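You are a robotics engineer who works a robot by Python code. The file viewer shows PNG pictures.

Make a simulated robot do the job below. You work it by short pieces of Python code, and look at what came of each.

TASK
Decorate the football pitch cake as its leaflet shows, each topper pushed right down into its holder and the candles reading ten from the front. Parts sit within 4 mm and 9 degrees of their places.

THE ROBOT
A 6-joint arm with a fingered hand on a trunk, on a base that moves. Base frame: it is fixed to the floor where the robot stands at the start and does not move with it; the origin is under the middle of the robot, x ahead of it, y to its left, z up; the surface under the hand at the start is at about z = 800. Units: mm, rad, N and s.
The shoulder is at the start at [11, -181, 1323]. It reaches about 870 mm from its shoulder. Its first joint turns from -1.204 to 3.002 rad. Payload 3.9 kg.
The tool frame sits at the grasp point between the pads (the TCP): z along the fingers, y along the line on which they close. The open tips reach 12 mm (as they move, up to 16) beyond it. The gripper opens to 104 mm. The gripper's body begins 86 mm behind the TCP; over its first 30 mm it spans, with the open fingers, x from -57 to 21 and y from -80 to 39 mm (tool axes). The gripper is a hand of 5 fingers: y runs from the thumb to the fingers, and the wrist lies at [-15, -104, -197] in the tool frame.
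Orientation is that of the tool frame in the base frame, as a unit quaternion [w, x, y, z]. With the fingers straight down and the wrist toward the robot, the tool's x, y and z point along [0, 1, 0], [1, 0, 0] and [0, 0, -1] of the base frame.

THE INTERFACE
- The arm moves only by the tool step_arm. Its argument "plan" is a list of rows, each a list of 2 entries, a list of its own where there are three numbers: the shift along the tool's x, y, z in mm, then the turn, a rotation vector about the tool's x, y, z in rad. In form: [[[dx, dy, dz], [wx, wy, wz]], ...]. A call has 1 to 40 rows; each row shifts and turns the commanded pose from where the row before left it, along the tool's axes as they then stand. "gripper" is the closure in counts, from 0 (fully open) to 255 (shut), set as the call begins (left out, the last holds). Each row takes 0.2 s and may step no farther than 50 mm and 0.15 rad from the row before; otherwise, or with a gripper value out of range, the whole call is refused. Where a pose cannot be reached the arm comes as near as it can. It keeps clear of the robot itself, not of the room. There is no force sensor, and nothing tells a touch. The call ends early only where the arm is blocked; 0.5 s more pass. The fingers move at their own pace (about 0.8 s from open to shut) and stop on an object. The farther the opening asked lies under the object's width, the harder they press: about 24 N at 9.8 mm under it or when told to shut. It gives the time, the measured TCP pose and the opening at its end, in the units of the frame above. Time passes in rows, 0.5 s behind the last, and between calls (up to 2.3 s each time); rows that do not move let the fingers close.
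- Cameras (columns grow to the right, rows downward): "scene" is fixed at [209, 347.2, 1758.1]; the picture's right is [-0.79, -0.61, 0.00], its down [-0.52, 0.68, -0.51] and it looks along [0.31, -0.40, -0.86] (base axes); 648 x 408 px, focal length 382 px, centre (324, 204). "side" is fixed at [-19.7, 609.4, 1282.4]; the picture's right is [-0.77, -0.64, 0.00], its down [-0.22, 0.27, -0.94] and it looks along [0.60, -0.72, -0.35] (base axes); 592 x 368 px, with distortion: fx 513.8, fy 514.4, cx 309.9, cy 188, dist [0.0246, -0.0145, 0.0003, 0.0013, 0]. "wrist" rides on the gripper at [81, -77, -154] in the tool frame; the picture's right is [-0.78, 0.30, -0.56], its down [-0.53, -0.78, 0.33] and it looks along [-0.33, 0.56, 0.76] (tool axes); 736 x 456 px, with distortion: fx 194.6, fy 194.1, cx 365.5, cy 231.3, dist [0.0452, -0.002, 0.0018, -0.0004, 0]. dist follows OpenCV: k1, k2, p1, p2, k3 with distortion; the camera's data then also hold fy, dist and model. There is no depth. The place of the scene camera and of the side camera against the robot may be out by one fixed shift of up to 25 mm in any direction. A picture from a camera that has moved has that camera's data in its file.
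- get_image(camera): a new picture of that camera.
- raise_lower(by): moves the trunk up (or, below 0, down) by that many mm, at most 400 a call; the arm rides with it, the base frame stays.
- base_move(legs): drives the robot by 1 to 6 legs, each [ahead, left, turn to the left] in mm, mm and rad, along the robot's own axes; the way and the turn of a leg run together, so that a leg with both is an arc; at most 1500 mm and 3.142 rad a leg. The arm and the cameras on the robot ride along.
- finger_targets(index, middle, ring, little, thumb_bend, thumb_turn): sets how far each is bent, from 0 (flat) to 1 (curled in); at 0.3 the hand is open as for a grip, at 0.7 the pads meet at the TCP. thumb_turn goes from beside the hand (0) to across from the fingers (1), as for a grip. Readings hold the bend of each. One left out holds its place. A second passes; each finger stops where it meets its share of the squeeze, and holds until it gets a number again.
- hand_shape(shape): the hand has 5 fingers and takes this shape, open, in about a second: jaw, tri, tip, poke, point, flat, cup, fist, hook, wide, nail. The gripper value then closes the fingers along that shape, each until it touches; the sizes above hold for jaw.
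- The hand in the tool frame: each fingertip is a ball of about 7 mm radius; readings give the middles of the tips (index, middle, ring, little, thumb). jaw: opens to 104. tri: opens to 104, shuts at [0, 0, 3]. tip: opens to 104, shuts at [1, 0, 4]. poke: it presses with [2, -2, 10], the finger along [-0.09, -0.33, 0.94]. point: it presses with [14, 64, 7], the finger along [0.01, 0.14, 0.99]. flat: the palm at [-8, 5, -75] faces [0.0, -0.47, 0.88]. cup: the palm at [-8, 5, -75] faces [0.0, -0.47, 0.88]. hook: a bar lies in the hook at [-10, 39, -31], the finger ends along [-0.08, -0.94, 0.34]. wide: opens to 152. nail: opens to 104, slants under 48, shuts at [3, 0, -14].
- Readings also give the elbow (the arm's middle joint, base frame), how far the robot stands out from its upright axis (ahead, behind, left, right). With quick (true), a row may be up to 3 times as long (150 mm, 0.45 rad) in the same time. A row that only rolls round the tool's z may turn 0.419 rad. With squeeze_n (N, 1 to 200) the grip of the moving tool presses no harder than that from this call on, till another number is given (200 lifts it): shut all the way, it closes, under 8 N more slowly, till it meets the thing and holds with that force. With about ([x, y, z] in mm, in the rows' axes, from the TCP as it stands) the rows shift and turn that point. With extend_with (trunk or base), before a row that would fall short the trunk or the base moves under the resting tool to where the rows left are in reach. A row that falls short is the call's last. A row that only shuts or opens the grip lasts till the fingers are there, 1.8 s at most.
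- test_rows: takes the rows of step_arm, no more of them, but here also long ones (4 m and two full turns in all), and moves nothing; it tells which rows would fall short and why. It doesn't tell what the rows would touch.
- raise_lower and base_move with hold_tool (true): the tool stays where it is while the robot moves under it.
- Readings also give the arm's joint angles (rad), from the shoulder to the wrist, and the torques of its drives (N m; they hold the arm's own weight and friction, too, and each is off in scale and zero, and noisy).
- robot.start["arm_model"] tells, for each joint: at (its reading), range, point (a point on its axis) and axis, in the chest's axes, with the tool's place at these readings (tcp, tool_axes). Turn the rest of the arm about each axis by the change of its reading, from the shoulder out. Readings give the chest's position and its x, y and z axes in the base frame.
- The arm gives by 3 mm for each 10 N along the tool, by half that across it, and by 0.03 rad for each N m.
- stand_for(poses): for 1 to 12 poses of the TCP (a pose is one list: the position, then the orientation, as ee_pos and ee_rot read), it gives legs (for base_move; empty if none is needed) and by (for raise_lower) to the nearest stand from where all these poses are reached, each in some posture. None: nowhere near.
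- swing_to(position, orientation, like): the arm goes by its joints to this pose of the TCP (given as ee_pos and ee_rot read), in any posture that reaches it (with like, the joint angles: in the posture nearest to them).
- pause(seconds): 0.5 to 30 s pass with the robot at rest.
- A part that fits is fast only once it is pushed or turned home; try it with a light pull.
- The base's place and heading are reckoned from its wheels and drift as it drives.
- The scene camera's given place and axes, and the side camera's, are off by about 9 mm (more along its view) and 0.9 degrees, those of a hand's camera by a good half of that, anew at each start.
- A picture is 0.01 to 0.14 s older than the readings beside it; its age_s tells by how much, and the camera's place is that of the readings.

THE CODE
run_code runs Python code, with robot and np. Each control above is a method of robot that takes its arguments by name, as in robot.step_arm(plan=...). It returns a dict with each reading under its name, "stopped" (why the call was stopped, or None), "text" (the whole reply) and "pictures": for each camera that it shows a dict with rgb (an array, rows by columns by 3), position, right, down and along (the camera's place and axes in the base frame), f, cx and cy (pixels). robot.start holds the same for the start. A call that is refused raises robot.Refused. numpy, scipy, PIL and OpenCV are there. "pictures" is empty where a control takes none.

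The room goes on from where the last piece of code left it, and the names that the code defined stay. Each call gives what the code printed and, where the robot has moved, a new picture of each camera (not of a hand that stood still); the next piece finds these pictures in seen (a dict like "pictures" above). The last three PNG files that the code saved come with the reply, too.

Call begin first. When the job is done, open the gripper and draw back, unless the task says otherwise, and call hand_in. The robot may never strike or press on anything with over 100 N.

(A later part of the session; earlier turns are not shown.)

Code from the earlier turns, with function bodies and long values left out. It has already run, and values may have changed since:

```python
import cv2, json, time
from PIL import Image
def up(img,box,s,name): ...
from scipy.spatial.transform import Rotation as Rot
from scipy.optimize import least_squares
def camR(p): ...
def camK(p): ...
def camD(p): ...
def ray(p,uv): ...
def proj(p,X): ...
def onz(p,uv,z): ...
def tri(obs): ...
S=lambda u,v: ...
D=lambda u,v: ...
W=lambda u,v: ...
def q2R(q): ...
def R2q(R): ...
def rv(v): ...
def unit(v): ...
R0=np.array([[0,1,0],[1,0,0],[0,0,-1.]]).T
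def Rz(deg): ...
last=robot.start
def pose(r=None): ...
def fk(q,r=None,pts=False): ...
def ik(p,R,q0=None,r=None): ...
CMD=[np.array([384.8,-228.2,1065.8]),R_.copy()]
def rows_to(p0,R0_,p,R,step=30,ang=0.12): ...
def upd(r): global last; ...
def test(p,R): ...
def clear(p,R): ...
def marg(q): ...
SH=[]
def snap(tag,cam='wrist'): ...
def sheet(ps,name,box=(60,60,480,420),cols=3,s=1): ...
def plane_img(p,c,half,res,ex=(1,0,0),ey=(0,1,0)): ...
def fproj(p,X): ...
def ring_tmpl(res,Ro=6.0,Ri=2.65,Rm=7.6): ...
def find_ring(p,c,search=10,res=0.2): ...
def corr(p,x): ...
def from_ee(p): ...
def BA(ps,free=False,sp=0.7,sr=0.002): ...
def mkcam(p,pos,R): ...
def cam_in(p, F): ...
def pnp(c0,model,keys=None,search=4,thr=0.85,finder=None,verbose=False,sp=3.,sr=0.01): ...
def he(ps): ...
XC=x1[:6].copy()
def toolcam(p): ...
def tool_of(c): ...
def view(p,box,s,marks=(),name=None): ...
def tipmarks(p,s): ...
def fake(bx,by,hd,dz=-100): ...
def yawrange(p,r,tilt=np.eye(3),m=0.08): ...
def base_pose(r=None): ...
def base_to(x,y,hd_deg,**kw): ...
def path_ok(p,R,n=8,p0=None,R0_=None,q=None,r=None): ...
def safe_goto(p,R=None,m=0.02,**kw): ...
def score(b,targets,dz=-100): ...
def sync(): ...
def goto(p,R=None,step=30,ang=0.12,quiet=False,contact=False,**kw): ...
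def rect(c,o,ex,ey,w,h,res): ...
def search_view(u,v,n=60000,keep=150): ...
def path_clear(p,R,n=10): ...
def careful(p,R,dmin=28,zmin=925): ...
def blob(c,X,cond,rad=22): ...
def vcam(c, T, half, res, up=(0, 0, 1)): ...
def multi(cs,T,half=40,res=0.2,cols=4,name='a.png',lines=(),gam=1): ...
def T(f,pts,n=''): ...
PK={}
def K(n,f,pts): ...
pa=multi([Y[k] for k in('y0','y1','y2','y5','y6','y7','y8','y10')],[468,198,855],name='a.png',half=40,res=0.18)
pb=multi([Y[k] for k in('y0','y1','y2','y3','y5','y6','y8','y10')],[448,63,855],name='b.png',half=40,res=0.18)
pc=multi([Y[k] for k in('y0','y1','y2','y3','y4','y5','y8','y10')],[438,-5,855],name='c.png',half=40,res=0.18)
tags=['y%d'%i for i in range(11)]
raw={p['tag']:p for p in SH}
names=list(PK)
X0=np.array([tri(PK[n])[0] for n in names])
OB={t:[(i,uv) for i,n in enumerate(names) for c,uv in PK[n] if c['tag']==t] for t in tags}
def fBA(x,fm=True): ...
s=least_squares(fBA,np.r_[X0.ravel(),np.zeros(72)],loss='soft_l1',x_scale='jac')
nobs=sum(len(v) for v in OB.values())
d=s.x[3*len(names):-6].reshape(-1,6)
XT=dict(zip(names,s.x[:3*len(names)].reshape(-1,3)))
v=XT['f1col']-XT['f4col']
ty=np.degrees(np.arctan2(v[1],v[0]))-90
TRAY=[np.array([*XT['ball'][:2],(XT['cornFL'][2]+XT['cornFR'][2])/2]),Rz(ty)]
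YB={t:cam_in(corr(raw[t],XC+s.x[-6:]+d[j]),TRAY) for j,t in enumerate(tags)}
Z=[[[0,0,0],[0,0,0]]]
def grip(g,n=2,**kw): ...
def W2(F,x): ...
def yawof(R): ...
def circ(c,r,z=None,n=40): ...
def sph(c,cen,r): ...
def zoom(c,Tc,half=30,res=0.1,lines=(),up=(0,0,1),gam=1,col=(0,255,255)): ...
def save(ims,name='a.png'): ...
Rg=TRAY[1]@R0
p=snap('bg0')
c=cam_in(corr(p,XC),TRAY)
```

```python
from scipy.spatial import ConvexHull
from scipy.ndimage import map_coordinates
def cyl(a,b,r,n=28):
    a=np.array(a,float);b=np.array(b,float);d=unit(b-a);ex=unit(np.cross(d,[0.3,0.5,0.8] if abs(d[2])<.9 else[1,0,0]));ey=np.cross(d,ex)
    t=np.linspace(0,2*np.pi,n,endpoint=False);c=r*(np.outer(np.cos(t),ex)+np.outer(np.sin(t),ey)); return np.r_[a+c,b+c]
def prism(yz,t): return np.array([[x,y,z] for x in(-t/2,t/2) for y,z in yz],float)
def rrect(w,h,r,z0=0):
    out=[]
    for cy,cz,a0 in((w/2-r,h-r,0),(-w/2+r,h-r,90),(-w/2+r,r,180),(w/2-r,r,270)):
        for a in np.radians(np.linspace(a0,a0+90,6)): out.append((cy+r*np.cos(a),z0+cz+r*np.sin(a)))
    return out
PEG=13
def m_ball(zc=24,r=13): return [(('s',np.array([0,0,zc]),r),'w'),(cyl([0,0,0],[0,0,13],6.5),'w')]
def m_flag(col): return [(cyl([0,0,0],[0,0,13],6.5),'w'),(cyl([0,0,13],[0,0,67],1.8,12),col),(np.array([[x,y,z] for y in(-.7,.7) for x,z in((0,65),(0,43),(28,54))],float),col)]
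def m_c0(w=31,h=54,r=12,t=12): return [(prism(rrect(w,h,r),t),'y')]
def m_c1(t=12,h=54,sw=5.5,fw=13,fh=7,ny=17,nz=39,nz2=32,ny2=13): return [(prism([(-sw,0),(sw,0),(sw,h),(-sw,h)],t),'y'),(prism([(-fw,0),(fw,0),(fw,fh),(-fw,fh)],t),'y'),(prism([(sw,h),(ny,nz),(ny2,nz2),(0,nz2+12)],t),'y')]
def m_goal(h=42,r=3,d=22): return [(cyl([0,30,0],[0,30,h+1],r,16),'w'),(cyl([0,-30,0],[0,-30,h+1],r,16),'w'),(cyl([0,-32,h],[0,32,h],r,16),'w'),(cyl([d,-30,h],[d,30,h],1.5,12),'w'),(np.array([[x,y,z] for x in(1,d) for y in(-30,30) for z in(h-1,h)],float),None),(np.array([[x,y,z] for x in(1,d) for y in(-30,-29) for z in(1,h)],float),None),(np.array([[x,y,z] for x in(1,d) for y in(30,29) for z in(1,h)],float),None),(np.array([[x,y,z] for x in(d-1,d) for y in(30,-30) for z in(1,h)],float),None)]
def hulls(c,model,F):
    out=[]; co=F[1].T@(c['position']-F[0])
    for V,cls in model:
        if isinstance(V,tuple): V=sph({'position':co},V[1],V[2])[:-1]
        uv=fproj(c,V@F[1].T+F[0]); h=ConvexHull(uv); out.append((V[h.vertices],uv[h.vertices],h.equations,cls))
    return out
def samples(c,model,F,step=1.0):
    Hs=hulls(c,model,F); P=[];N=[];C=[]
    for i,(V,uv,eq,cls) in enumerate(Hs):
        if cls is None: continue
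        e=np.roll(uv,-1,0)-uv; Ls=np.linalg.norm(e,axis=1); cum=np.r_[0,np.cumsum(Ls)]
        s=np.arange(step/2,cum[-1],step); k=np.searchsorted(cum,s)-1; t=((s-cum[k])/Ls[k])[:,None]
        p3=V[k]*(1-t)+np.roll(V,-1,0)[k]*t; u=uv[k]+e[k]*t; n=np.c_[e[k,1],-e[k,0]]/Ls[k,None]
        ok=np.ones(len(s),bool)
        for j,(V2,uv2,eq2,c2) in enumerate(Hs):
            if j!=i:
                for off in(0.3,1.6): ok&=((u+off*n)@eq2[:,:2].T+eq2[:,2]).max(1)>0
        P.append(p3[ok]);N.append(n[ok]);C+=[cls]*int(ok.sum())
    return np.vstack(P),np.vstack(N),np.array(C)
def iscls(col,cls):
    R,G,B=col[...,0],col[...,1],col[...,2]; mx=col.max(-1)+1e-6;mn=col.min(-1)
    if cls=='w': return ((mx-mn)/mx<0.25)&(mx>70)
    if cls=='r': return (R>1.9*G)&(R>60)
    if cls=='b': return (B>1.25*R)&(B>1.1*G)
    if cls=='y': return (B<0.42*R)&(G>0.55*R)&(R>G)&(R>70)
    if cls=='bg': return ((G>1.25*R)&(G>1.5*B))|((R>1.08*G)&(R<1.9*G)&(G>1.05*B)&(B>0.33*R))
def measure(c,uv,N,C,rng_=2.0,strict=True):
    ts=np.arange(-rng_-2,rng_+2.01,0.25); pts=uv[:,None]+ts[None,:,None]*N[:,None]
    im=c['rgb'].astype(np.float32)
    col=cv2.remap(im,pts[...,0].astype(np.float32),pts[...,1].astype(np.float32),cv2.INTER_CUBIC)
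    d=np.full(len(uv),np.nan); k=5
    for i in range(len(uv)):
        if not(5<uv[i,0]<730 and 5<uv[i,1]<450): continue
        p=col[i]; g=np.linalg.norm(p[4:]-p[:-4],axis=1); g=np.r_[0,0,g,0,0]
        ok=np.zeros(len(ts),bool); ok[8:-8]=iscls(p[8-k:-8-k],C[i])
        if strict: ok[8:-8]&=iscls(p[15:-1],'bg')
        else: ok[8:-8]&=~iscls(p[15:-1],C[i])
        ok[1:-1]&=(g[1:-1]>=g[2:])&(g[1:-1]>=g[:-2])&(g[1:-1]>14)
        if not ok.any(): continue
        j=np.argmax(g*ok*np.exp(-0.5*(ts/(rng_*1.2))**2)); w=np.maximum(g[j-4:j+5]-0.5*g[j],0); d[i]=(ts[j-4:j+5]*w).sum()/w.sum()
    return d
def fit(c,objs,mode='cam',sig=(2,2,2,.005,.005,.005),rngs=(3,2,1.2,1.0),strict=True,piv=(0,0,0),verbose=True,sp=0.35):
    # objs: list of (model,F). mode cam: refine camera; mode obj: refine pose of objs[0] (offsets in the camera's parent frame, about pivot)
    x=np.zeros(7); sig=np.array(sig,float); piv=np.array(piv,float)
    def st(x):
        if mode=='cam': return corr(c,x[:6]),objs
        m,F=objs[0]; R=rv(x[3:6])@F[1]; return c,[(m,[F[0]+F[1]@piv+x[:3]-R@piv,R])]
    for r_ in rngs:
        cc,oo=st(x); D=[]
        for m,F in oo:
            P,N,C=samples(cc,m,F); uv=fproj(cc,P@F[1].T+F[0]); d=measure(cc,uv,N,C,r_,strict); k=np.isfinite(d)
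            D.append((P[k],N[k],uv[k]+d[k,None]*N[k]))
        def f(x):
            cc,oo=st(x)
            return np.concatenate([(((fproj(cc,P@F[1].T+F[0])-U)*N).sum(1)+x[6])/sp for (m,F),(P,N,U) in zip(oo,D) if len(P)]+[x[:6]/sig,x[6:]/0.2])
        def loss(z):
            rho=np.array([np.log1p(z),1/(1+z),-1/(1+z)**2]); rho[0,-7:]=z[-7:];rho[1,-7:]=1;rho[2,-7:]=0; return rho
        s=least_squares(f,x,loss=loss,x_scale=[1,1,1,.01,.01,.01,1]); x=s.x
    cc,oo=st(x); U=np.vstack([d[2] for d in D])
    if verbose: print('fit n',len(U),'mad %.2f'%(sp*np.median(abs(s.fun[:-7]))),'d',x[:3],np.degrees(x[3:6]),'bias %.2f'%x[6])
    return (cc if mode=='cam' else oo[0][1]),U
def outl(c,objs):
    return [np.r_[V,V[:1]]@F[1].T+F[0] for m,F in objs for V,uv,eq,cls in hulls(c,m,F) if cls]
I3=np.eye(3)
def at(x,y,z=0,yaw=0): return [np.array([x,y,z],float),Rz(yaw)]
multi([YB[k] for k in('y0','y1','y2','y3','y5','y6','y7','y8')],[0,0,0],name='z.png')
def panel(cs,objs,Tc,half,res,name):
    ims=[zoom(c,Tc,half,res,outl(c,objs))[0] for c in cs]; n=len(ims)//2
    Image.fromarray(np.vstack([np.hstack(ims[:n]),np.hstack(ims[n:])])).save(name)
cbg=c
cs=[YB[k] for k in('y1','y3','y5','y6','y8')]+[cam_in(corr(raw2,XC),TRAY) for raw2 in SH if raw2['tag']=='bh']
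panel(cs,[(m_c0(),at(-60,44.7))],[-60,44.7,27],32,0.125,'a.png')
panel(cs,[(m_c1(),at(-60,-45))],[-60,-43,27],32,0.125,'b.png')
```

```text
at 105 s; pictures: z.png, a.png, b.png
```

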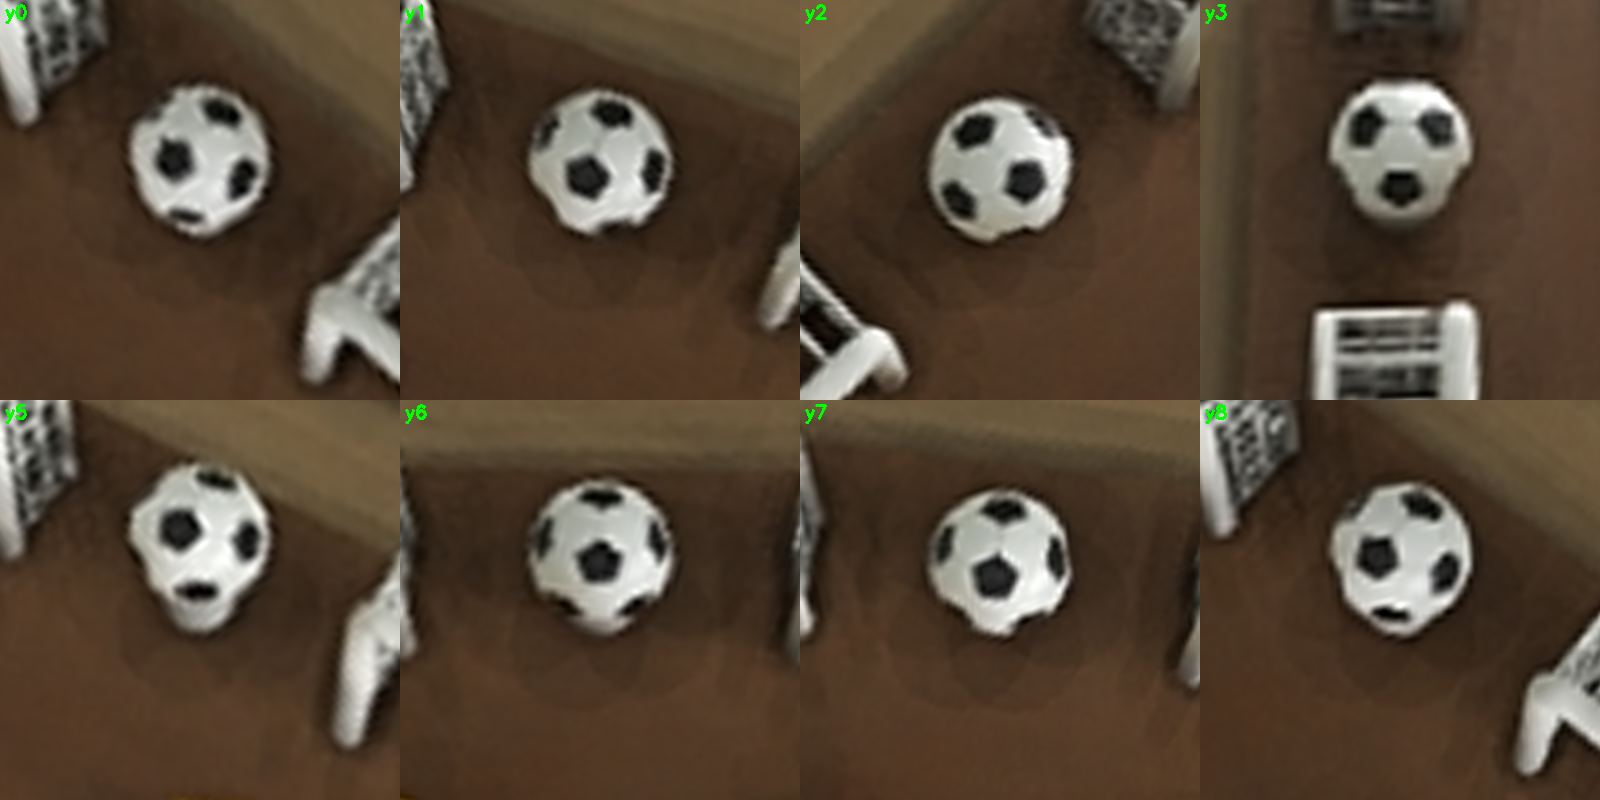

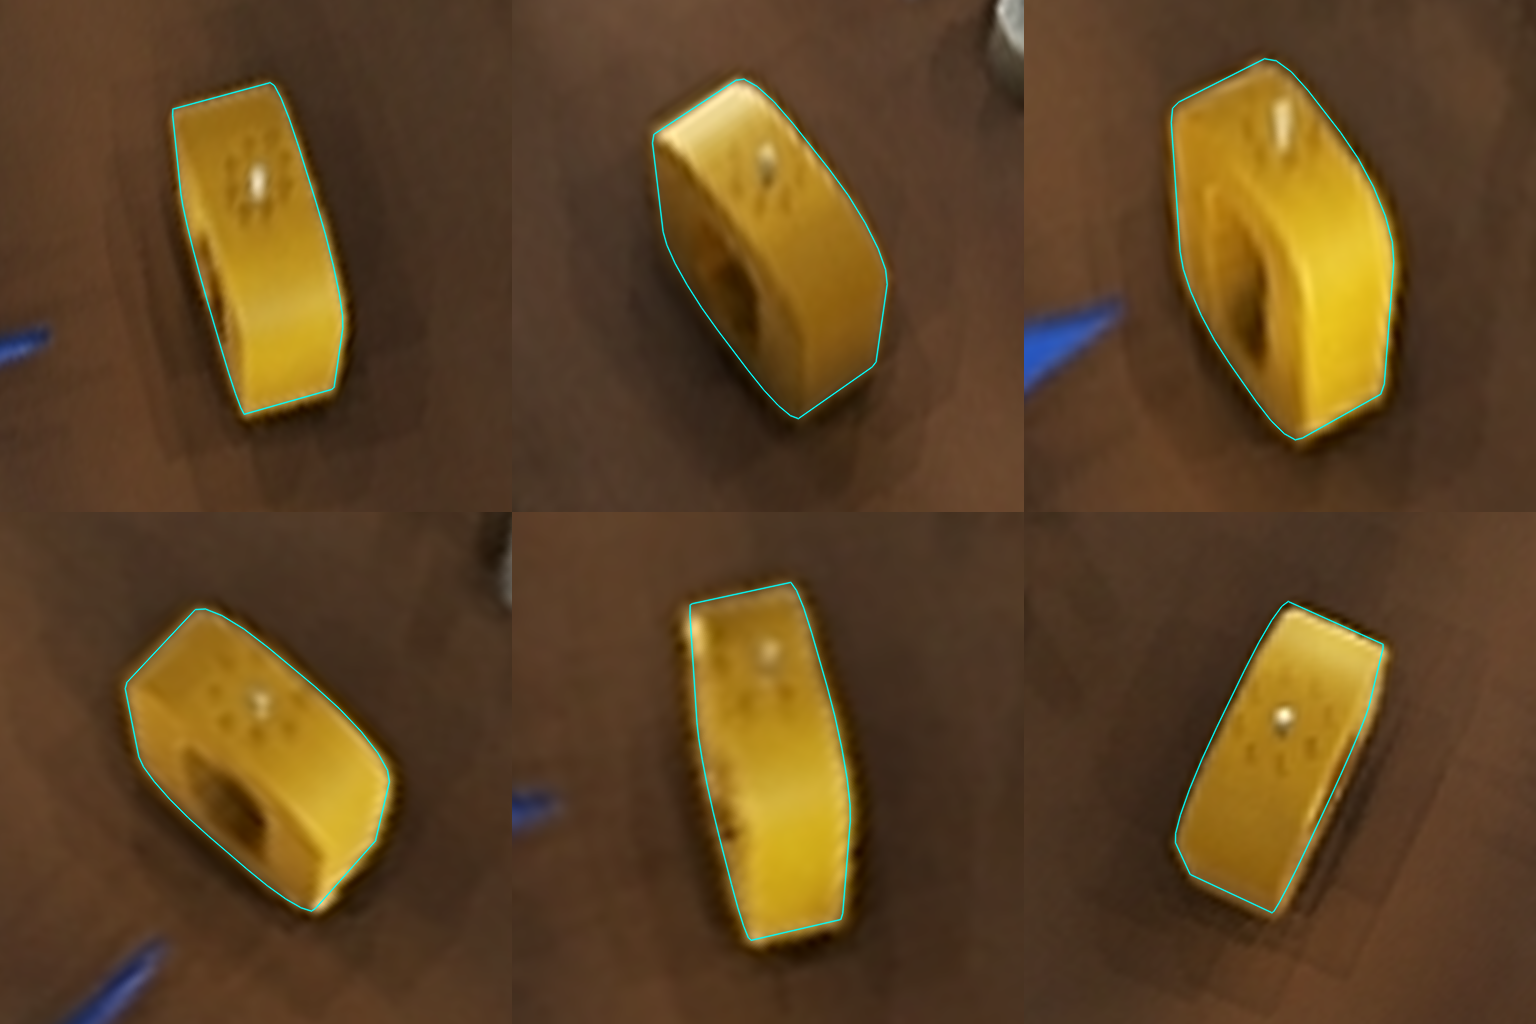

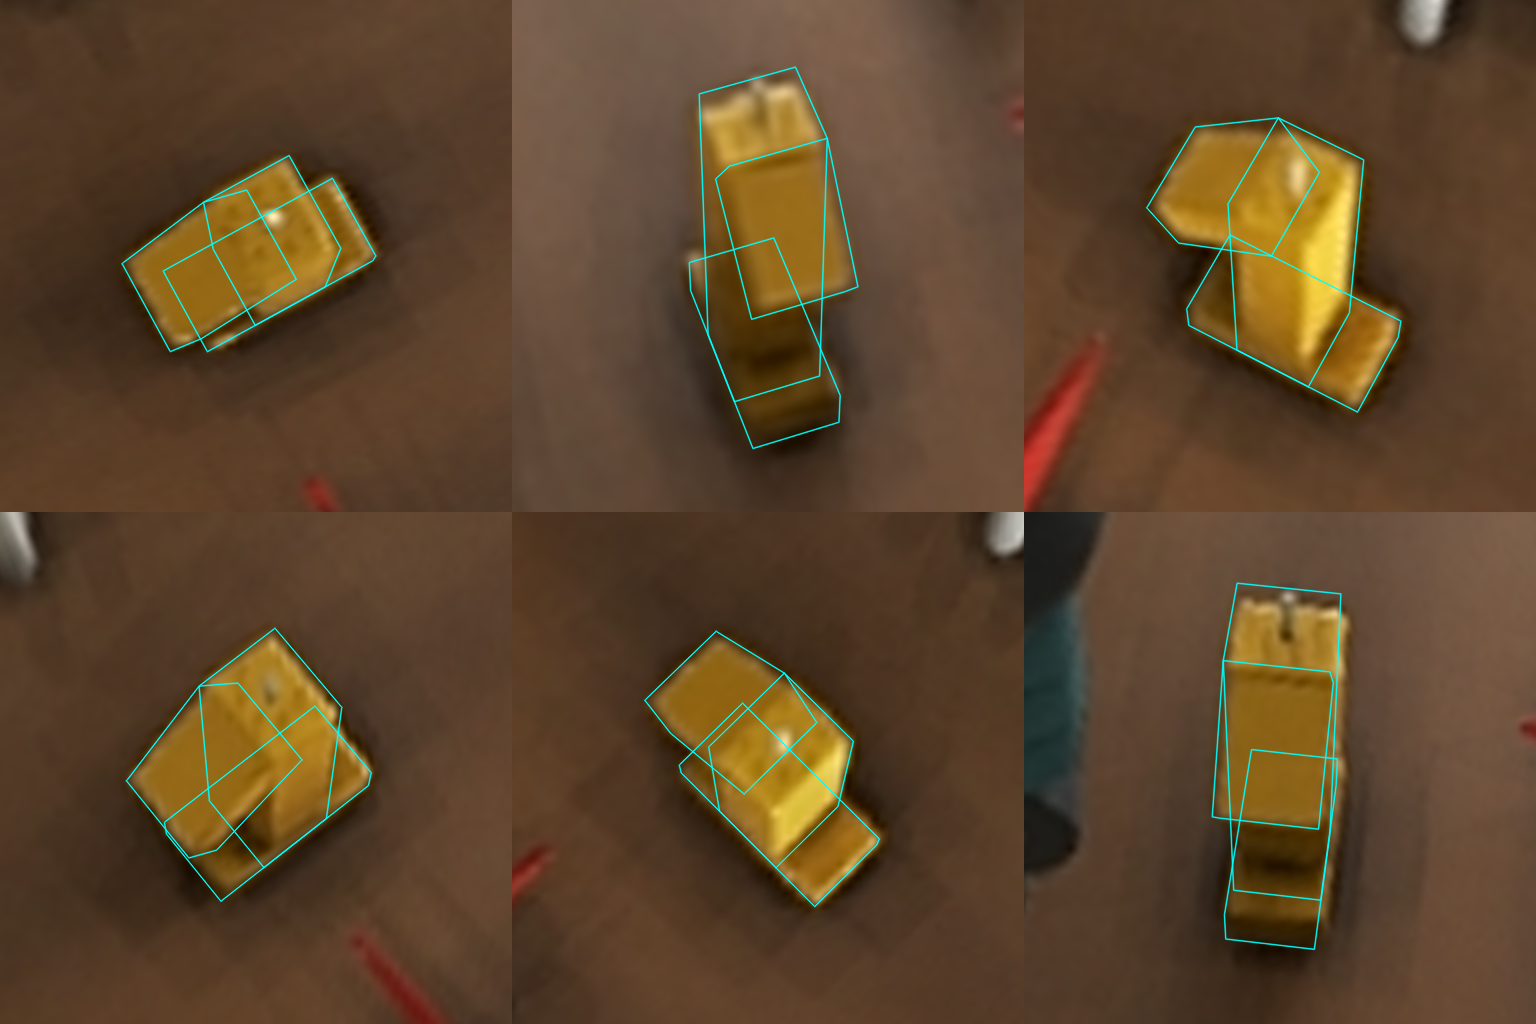

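```python
def m_flag(col,cr=6.5,ch=13,H=67,pr=1.8,z1=65,z0=43,L=28): return [(cyl([0,0,0],[0,0,ch],cr),'w'),(cyl([0,0,ch],[0,0,H],pr,12),col),(np.array([[x,y,z] for y in(-.6,.6) for x,z in((0,z1),(0,z0),(L,(z0+z1)/2))],float),col)]
def m_ball(zc=24,r=13,cr=6.5): return [(('s',np.array([0,0,zc]),r),'w'),(cyl([0,0,0],[0,0,13],cr),'w')]
SP=dict(ball=np.array([24,13,6.5]),c0=np.array([31,52,12,12.]),c1=np.array([12,52,5.5,13,7,16.5,39,32,13.]),goal=np.array([42,3,22.]),flag=np.array([6.5,13,67,1.8,65,43,28.]))
POS=dict(ball=[0,0,0],c0=[-60,44.7,0],c1=[-60,-45,0],gL=[-9.8,69.4,0],gR=[-9.8,-69.7,0],f1=[-114.5,104.5,0],f2=[-114.5,34.7,0],f3=[-114.5,-35,0],f4=[-114.5,-104.5,0])
KIND=dict(ball='ball',c0='c0',c1='c1',gL='goal',gR='goal',f1='flag',f2='flag',f3='flag',f4='flag')
def model(n,sp=None):
    k=KIND[n]; sp=SP[k] if sp is None else sp
    if k=='flag': return m_flag('r' if n in('f1','f3') else 'b',*sp)
    return dict(ball=m_ball,c0=m_c0,c1=m_c1,goal=m_goal)[k](*sp)
def obj(n): return (model(n),at(POS[n][0],POS[n][1],0,POS[n][2]))
ONTRAY=list(POS)
def sdist(c,m,F,U): return np.min([(U@eq[:,:2].T+eq[:,2]).max(1) for V,uv,eq,cls in hulls(c,m,F) if cls],0)
def edges(c,m,F,r=1.2):
    P,N,C=samples(c,m,F); uv=fproj(c,P@F[1].T+F[0]); d=measure(c,uv,N,C,r); k=np.isfinite(d); return uv[k]+d[k,None]*N[k]
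def inview(c,n):
    u=fproj(c,np.array([[POS[n][0],POS[n][1],0],[POS[n][0],POS[n][1],50]],float)); return np.all((u[:,0]>10)&(u[:,0]<470)&(u[:,1]>10)&(u[:,1]<470))
cams=list(YB.values())+[cam_in(corr(raw2,XC),TRAY) for raw2 in SH if raw2['tag'] in('bh','bg0')]
t0=time.time()
for rnd in range(3):
    cams=[fit(c,[obj(n) for n in ONTRAY if inview(c,n)],rngs=(2.5,1.2) if rnd==0 else(1.0,),sig=(1,1,1,.002,.002,.002),verbose=rnd==2)[0] for c in cams]
    for k in SP:
        ns=[n for n in POS if KIND[n]==k]; E=[(c,n,edges(c,*obj(n),1.5 if rnd==0 else 1.0)) for c in cams for n in ns if inview(c,n)]; E=[e for e in E if len(e[2])]
        x0=np.r_[SP[k],np.array([POS[n] for n in ns],float).ravel()]; m_=len(SP[k])
        def f(x):
            ms={n:(model(n,x[:m_]),at(*x[m_+3*i:m_+3*i+2],0,x[m_+3*i+2])) for i,n in enumerate(ns)}
            return np.concatenate([sdist(c,*ms[n],U)/0.3 for c,n,U in E]+[(x-x0)/2])
        s=least_squares(f,x0,loss='cauchy',diff_step=None,max_nfev=5)
        SP[k]=s.x[:m_]
        for i,n in enumerate(ns): POS[n]=list(s.x[m_+3*i:m_+3*i+3])
        if rnd==2: print(k,SP[k],[np.array(POS[n]) for n in ns],'mad',0.3*np.median(abs(s.fun)),len(s.fun))
    print(time.time()-t0)
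print('tool at grasp',tool_of(cams[-1])[0],np.degrees(Rot.from_matrix(tool_of(cams[-1])[1]@R0.T).as_rotvec()))
c=cams[-1]; view(c,(0,150,460,456),3.5,[(fproj(c,l),(0,255,255),'l') for l in outl(c,[obj(n) for n in ONTRAY])],'a.png');
```

```text
22.909884691238403
42.13125681877136
fit n 764 mad 0.14 d [-0.1  -0.18 -0.24] [-0.02  0.04 -0.04] bias 0.03
fit n 870 mad 0.12 d [-0.03  0.11 -0.19] [0.03 0.03 0.02] bias 0.04
fit n 1089 mad 0.15 d [-0.08  0.04 -0.02] [0.01 0.02 0.01] bias 0.02
fit n 668 mad 0.17 d [ 0.13 -0.21  0.16] [-0.05 -0.03  0.02] bias -0.07
fit n 1047 mad 0.12 d [ 0.13  0.26 -0.1 ] [ 0.04 -0.    0.05] bias 0.02
fit n 908 mad 0.13 d [-0.33 -0.03 -0.3 ] [ 0.01  0.1  -0.04] bias -0.01
fit n 788 mad 0.14 d [-0.22 -0.09 -0.16] [ 0.    0.05 -0.04] bias 0.04
fit n 787 mad 0.12 d [ 0.04 -0.29 -0.01] [-0.05 -0.   -0.03] bias 0.03
fit n 793 mad 0.13 d [ 0.21 -0.34  0.07] [-0.06 -0.05 -0.04] bias -0.01
fit n 769 mad 0.14 d [-0.14  0.01 -0.2 ] [ 0.02  0.04 -0.  ] bias 0.03
fit n 799 mad 0.18 d [ 0.1  -0.03 -0.16] [ 0.01 -0.02  0.03] bias -0.02
fit n 1165 mad 0.16 d [-0.19  0.37 -0.2 ] [0.09 0.08 0.06] bias 0.01
fit n 1003 mad 0.16 d [ 0.8  -0.56  0.06] [-0.19 -0.19 -0.03] bias 0.08
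ball [23.34 13.02  7.12] [array([-0.06,  0.12, -2.41])] mad 0.14829119368744514 780
c0 [31.15 51.19  9.6  12.83] [array([-60.  ,  45.02,  -0.11])] mad 0.11608870386766057 587
c1 [12.47 50.83  4.5  12.36  8.44 17.16 37.99 40.22 11.54] [array([-60.18, -45.54,   0.23])] mad 0.17494408833266561 946
goal [42.73  2.83 22.2 ] [array([-9.8 , 69.37,  0.01]), array([ -9.92, -69.33,  -0.05])] mad 0.10921432872323679 3420
flag [ 6.93 12.62 66.55  1.69 65.02 42.13 28.1 ] [array([-114.78,  104.48,    0.1 ]), array([-114.84,   34.83,   -0.28]), array([-114.82,  -34.9 ,    0.18]), array([-114.84, -104.6 ,    0.38])] mad 0.163436661895787 5871
59.26409316062927
tool at grasp [ 1.06 -0.82 27.58] [ 0.3   0.49 -0.17]
at 105 s; pictures: a.png
```

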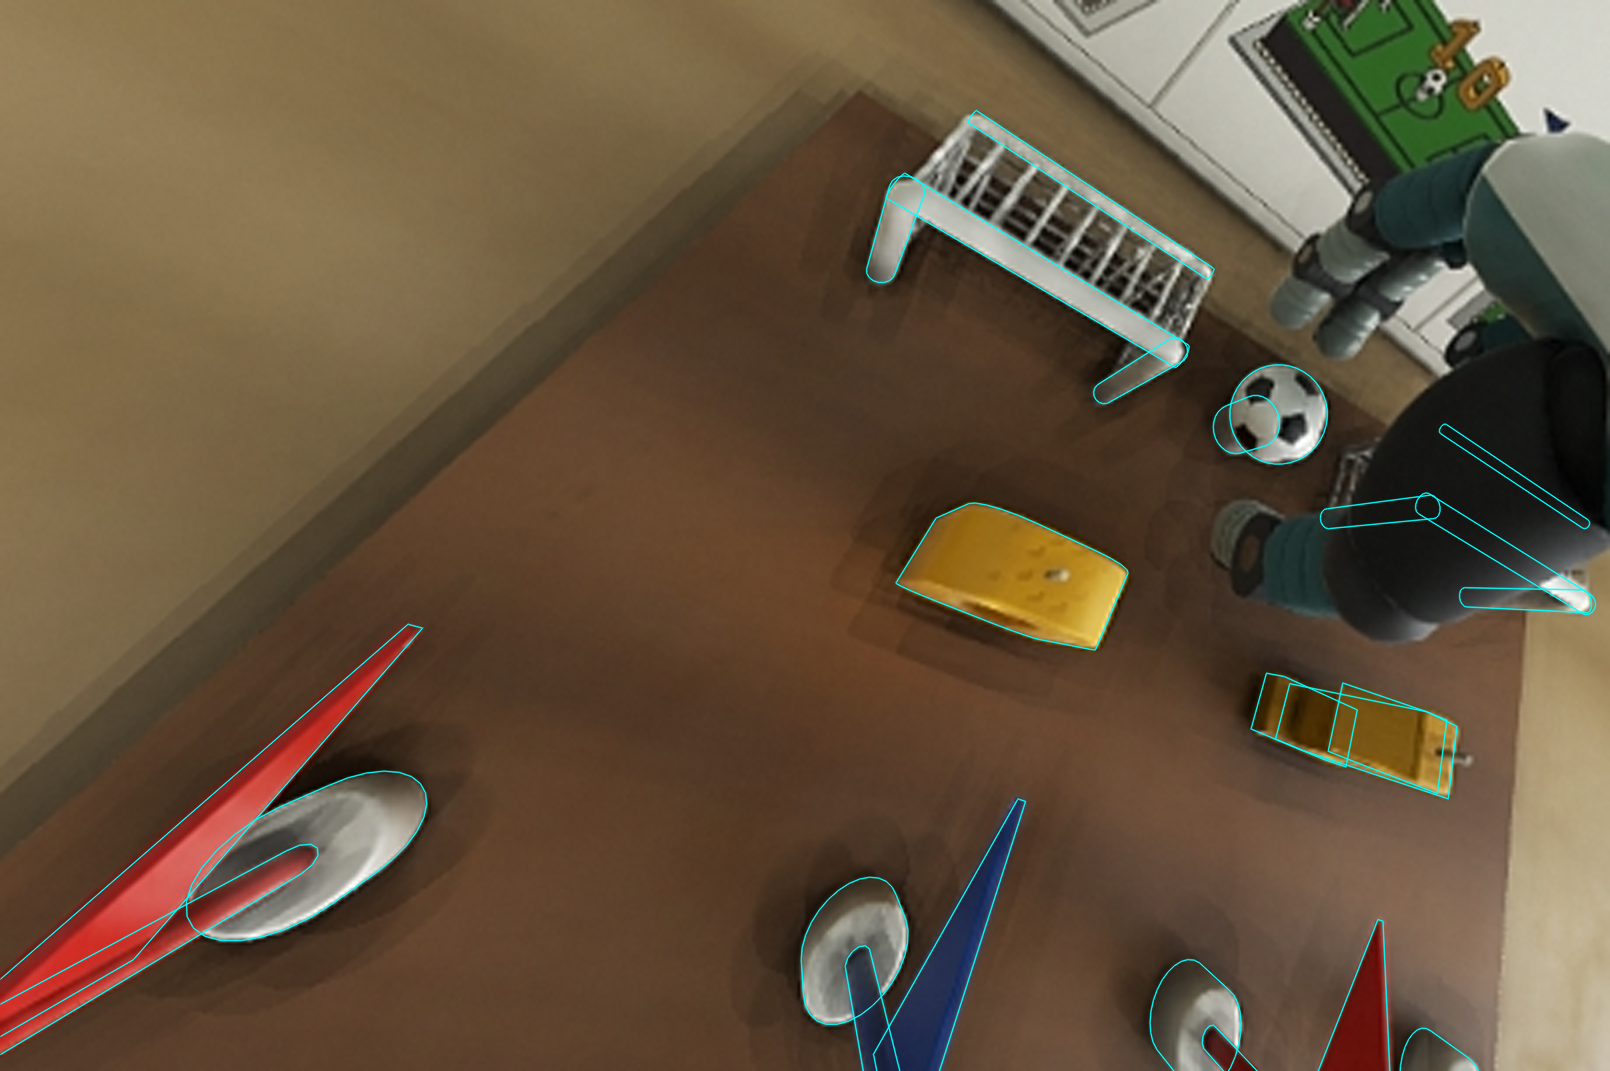

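```python
POS['ball']=[0,0.1,0]
def see_tray(tag,skip=(),rngs=(3.5,2,1.2,1.0),verbose=True):
    p=snap(tag); c=cam_in(corr(p,XC),TRAY)
    c,U=fit(c,[obj(n) for n in ONTRAY if n not in skip and inview(c,n)],rngs=rngs,sig=(2,2,1.5,.004,.004,.004),verbose=verbose)
    t,R=tool_of(c); print('tool in tray',t,'yaw %.2f'%yawof(R@R0.T),'z axis',R[:,2]*57.3); return c
def nudge(F,d,step=10,**kw): return goto(CMD[0]+F[1]@np.array(d,float),step=step,**kw)
nudge(TRAY,[-1.8,0.8,-0.5]); c=see_tray('bg1')
grip(255,n=3,squeeze_n=10)
c2=see_tray('bg2',skip=['ball'])
Fb,U=fit(c2,[obj('ball')],'obj',sig=(2,2,0.3,.03,.03,.001),strict=False)
print(Fb[0]); save([zoom(c,[0,0,20],35,0.1,outl(c,[obj('ball')]))[0],zoom(c2,[0,0,20],35,0.1,outl(c2,[(model('ball'),Fb)]))[0]])
```

```text
at [556.1  81.7 851.7] err [ 1.05 -0.96 -1.61] rot [ 0.4  -0.11 -0.23] open 49.2 q [ 0.39  0.04  1.69 -0.45 -1.58  0.78] 
fit n 1072 mad 0.16 d [ 0.91 -0.13  0.74] [-0.37 -0.01 -0.14] bias 0.11
tool in tray [-0.68 -0.83 27.11] yaw -0.19 z axis [ -0.42   0.33 -57.3 ]
open 14.1 tips [[9.8, 13.5, 5.0], [-8.8, 12.6, 3.8], [-23.7, -6.5, -62.5], [-36.0, -8.4, -68.7], [-0.5, -20.0, 3.2]] bend [0.64, 0.65, 1.0, 1.0, 0.62, 1.0]
fit n 1004 mad 0.13 d [ 1.71 -0.35  0.16] [-0.3   0.03 -0.13] bias 0.11
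tool in tray [-1.   -0.12 27.35] yaw -0.19 z axis [ -0.4    0.36 -57.3 ]
fit n 48 mad 0.19 d [-1.69 -0.22 -0.02] [ 1.5  -4.43  0.  ] bias -0.06
[-1.69 -0.12 -0.02]
at 108 s; pictures: scene, wrist, side, a.png
```

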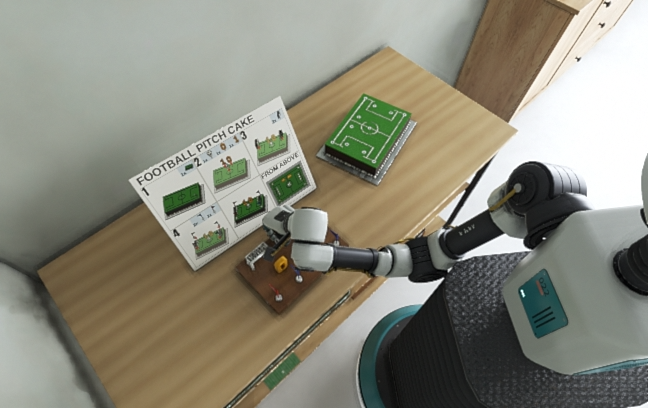

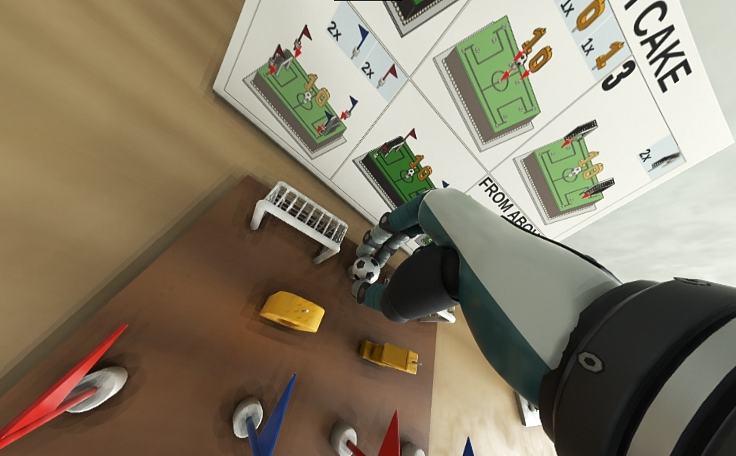

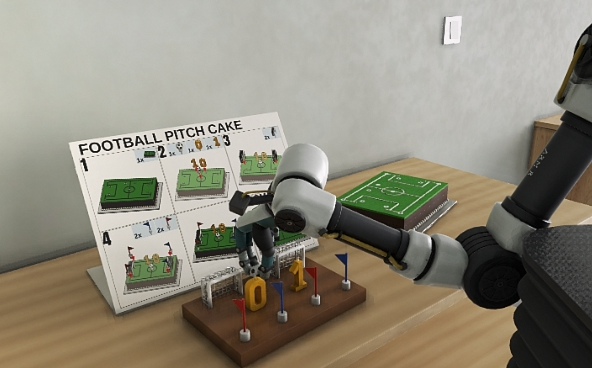

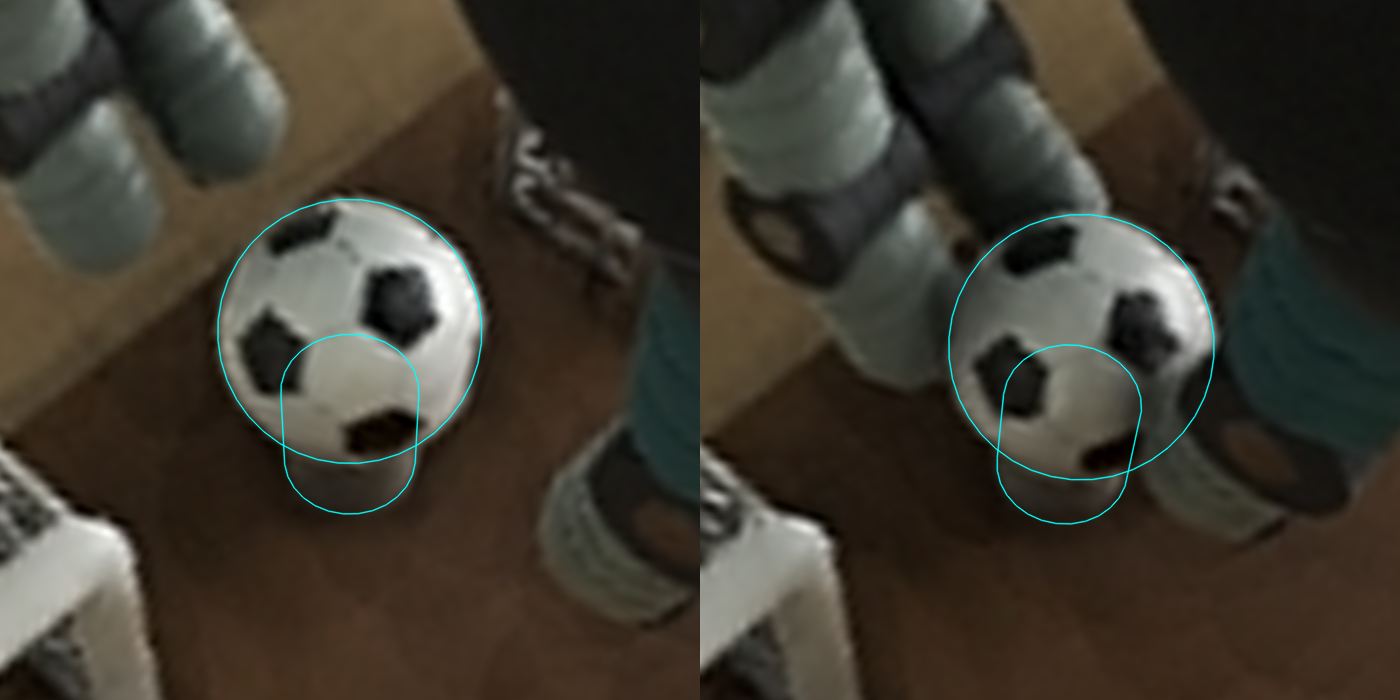

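```python
grip(160,n=3)
nudge(TRAY,[3.3,0.2,0]); c=see_tray('bg3')
grip(255,n=3,squeeze_n=10)
c2=see_tray('bg4',skip=['ball'])
Fb,U=fit(c2,[obj('ball')],'obj',sig=(2,2,0.3,.03,.03,.001),strict=False)
print(Fb[0]); save([zoom(c,[0,0,20],35,0.1,outl(c,[obj('ball')]))[0],zoom(c2,[0,0,20],35,0.1,outl(c2,[obj('ball')]))[0]])
```

```text
open 38.4 tips [[8.8, 25.8, 3.8], [-8.4, 26.6, 4.9], [-25.2, -6.7, -56.2], [-36.8, -8.0, -61.3], [0.2, -28.1, 3.3]] bend [0.55, 0.55, 0.95, 0.96, 0.56, 1.0]
at [558.9  83.  852.5] err [ 0.55  0.61 -0.81] rot [ 0.4  -0.11 -0.23] open 38.4 q [ 0.4   0.04  1.68 -0.44 -1.58  0.78] 
fit n 1100 mad 0.15 d [ 1.91 -0.24  0.08] [-0.14 -0.01 -0.24] bias 0.12
tool in tray [ 2.49  0.69 27.25] yaw -0.17 z axis [ -0.41   0.31 -57.3 ]
open 19.0 tips [[8.5, 16.9, 4.1], [-8.3, 17.1, 3.2], [-25.1, -7.3, -62.6], [-35.9, -6.6, -68.0], [0.2, -17.1, 3.5]] bend [0.62, 0.63, 1.0, 1.0, 0.63, 1.0]
fit n 1047 mad 0.14 d [ 0.62 -1.61  0.94] [-0.33 -0.08 -0.15] bias 0.11
tool in tray [ 2.78 -0.01 27.24] yaw -0.18 z axis [ -0.44   0.34 -57.3 ]
fit n 46 mad 0.15 d [ 1.3  -1.26  0.04] [-0.49  4.82  0.  ] bias -0.02
[ 1.3  -1.16  0.04]
at 112 s; pictures: scene, wrist, side, a.png
```

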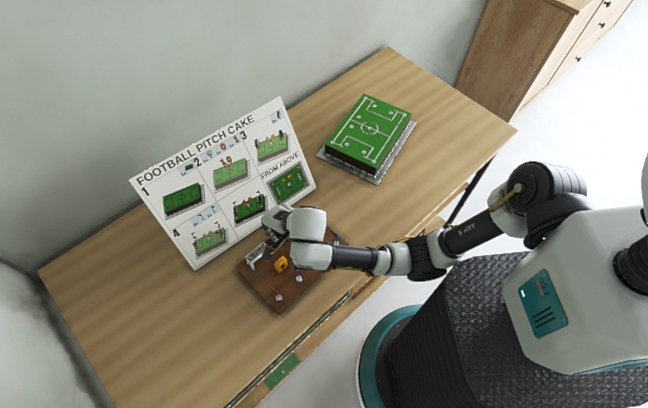

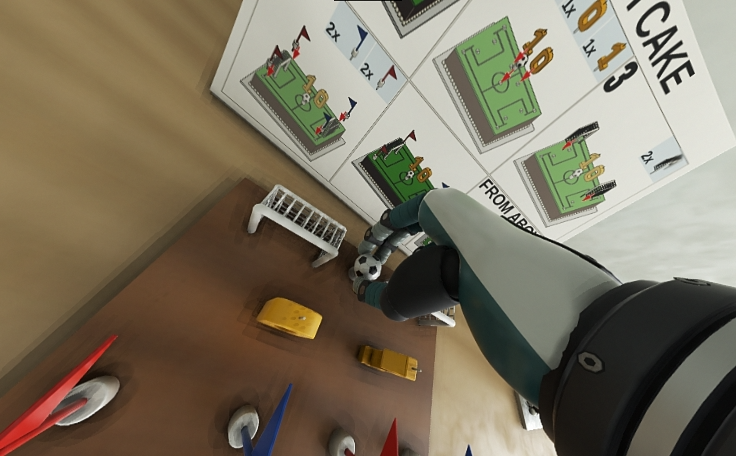

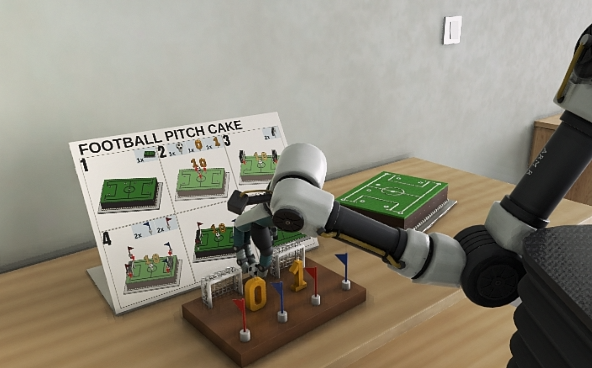

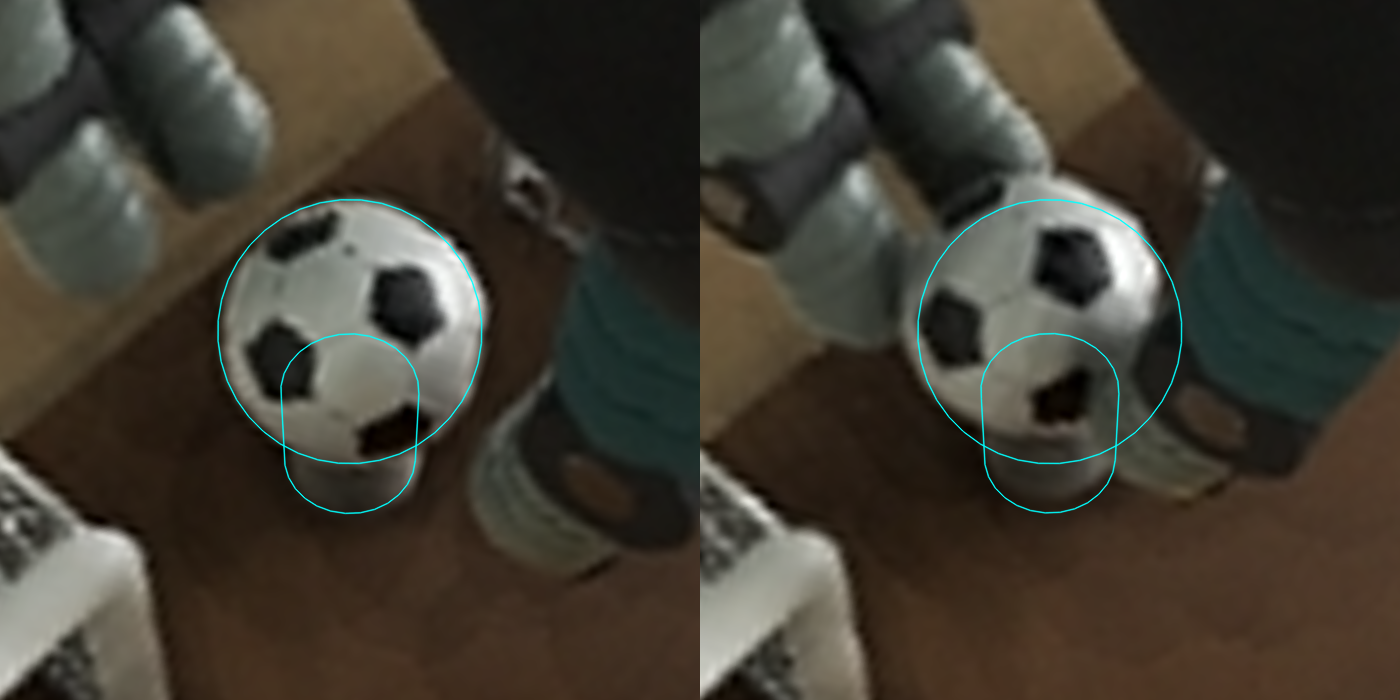

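```python
grip(175,n=3)
nudge(TRAY,[-2.8,0,0]); c=see_tray('bg5')
grip(195,n=2); c1_=see_tray('bg5b')
grip(255,n=3,squeeze_n=10)
c2=see_tray('bg6',skip=['ball'])
Fb,U=fit(c2,[obj('ball')],'obj',sig=(2,2,0.3,.03,.03,.001),strict=False)
print(Fb[0]); save([zoom(cc,[0,0,20],28,0.1,outl(cc,[obj('ball')]))[0] for cc in(c,c1_,c2)])
```

```text
open 32.3 tips [[9.2, 23.7, 4.3], [-8.4, 23.7, 4.0], [-25.4, -6.1, -55.7], [-36.9, -8.1, -61.1], [-0.6, -25.1, 2.5]] bend [0.57, 0.58, 0.95, 0.96, 0.57, 1.0]
at [555.9  83.4 852.8] err [ 0.32  0.61 -0.51] rot [ 0.49 -0.03 -0.23] open 32.3 q [ 0.39  0.04  1.68 -0.45 -1.58  0.78] 
fit n 1063 mad 0.14 d [ 0.39 -0.13  0.32] [-0.2  -0.04 -0.09] bias 0.11
tool in tray [-0.16  0.01 27.66] yaw -0.17 z axis [ -0.38   0.36 -57.3 ]
open 22.5 tips [[7.9, 16.7, 3.6], [-7.9, 19.2, 3.6], [-24.9, -6.8, -60.3], [-35.9, -8.0, -66.0], [-0.1, -18.9, 2.7]] bend [0.62, 0.61, 0.98, 0.99, 0.61, 1.0]
fit n 1039 mad 0.14 d [ 0.4  -0.1   0.41] [-0.22 -0.05 -0.1 ] bias 0.10
tool in tray [-0.14  0.05 27.52] yaw -0.18 z axis [ -0.44   0.35 -57.3 ]
open 21.7 tips [[8.9, 16.2, 3.8], [-9.1, 17.4, 2.9], [-25.1, -4.8, -65.0], [-36.6, -5.4, -70.2], [-0.1, -17.6, 2.0]] bend [0.63, 0.63, 1.0, 1.0, 0.62, 1.0]
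fit n 1017 mad 0.13 d [ 0.35 -0.11  0.38] [-0.21 -0.04 -0.09] bias 0.10
tool in tray [-0.13 -0.06 27.36] yaw -0.18 z axis [ -0.43   0.33 -57.3 ]
fit n 52 mad 0.16 d [-0.16 -0.87 -0.  ] [1.65 0.2  0.  ] bias -0.15
[-0.16 -0.77 -0.  ]
at 117 s; pictures: scene, wrist, side, a.png
```

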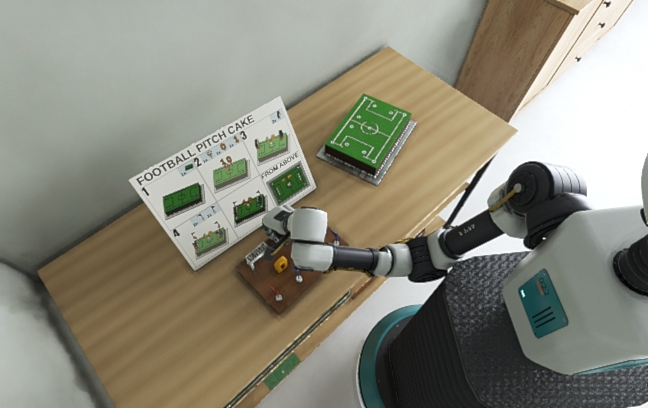

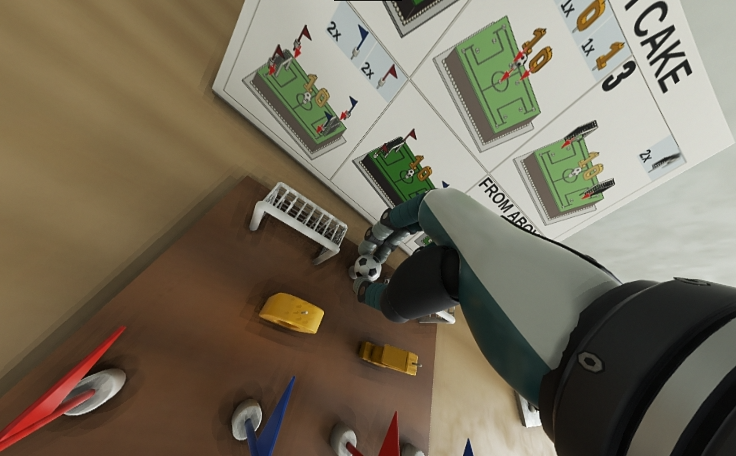

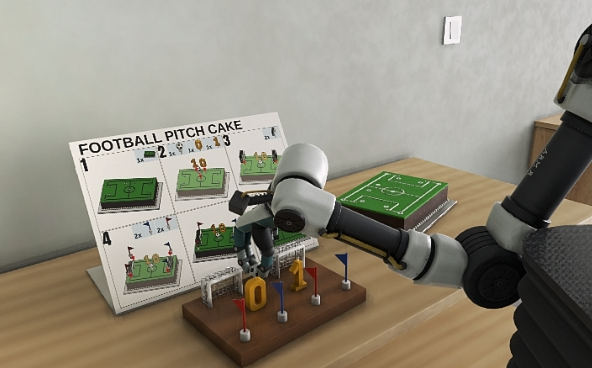

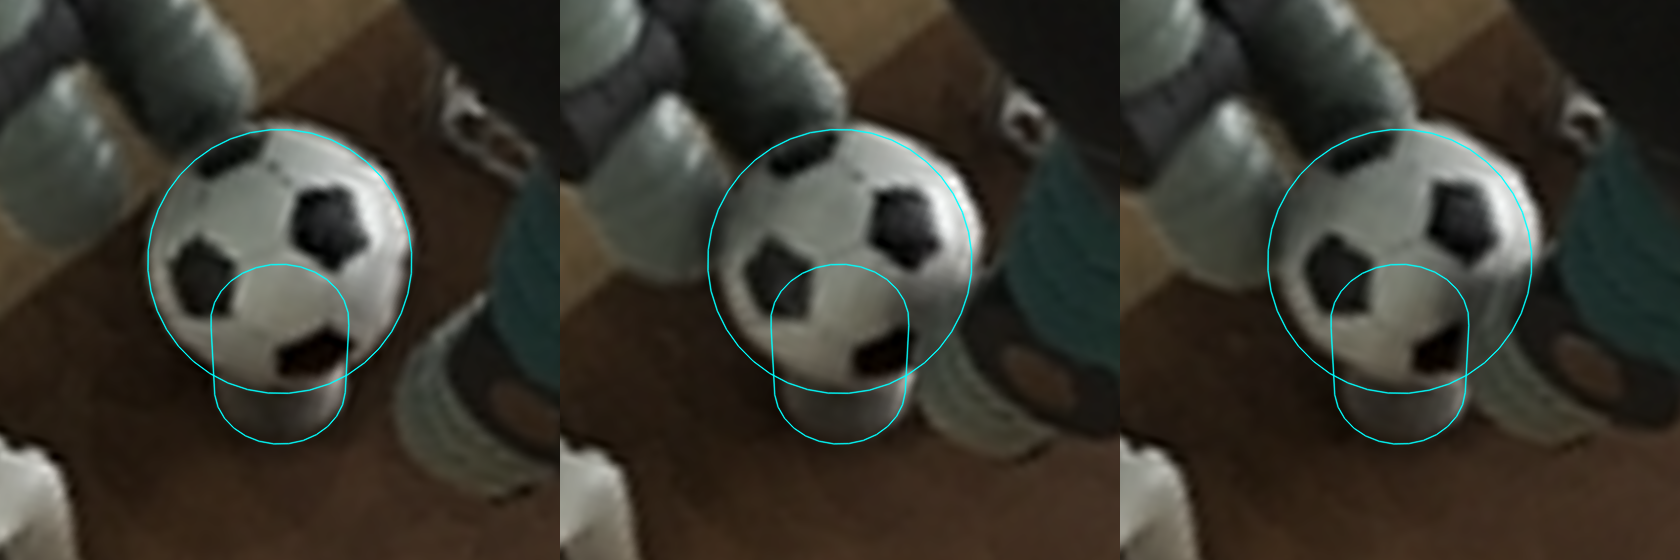

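```python
def inhand(c,F):
    t,R=tool_of(c); return [R.T@(F[0]-t),R.T@F[1]]
HB_=inhand(c2,Fb); print(HB_[0])
nudge(TRAY,[0,0,24],step=4); pa_=snap('bl1')
nudge(TRAY,[0,0,80],step=20); pb_=snap('bl2'); print(last['fingertips'])
def pegm(L=13,r=2): return [(cyl([0,0,0],[0,0,-L],r,12),'w')]
ims=[]
for p in(pa_,pb_):
    ct=toolcam(p); ims.append(zoom(ct,W2(HB_,[0,0,12]),32,0.08,outl(ct,[(model('ball')+pegm(),HB_)]),up=(0,0,-1),gam=0.6)[0])
save(ims)
```

```text
[-0.87  0.18 27.36]
at [557.   81.6 876.5] err [ 1.42 -1.19 -0.81] rot [ 0.4  -0.11 -0.07] open 21.7 q [ 0.43  0.04  1.72 -0.45 -1.65  0.75] 
at [556.3  82.3 956.6] err [ 0.72 -0.49 -0.71] rot [ 0.49 -0.03 -0.23] open 21.0 q [ 0.57  0.04  1.81 -0.46 -1.85  0.64] 
[[8.9, 16.2, 3.8], [-9.1, 17.4, 2.9], [-26.1, -5.0, -65.2], [-37.0, -5.4, -70.2], [0.6, -17.1, 3.0]]
at 120 s; pictures: scene, wrist, side, a.png
```

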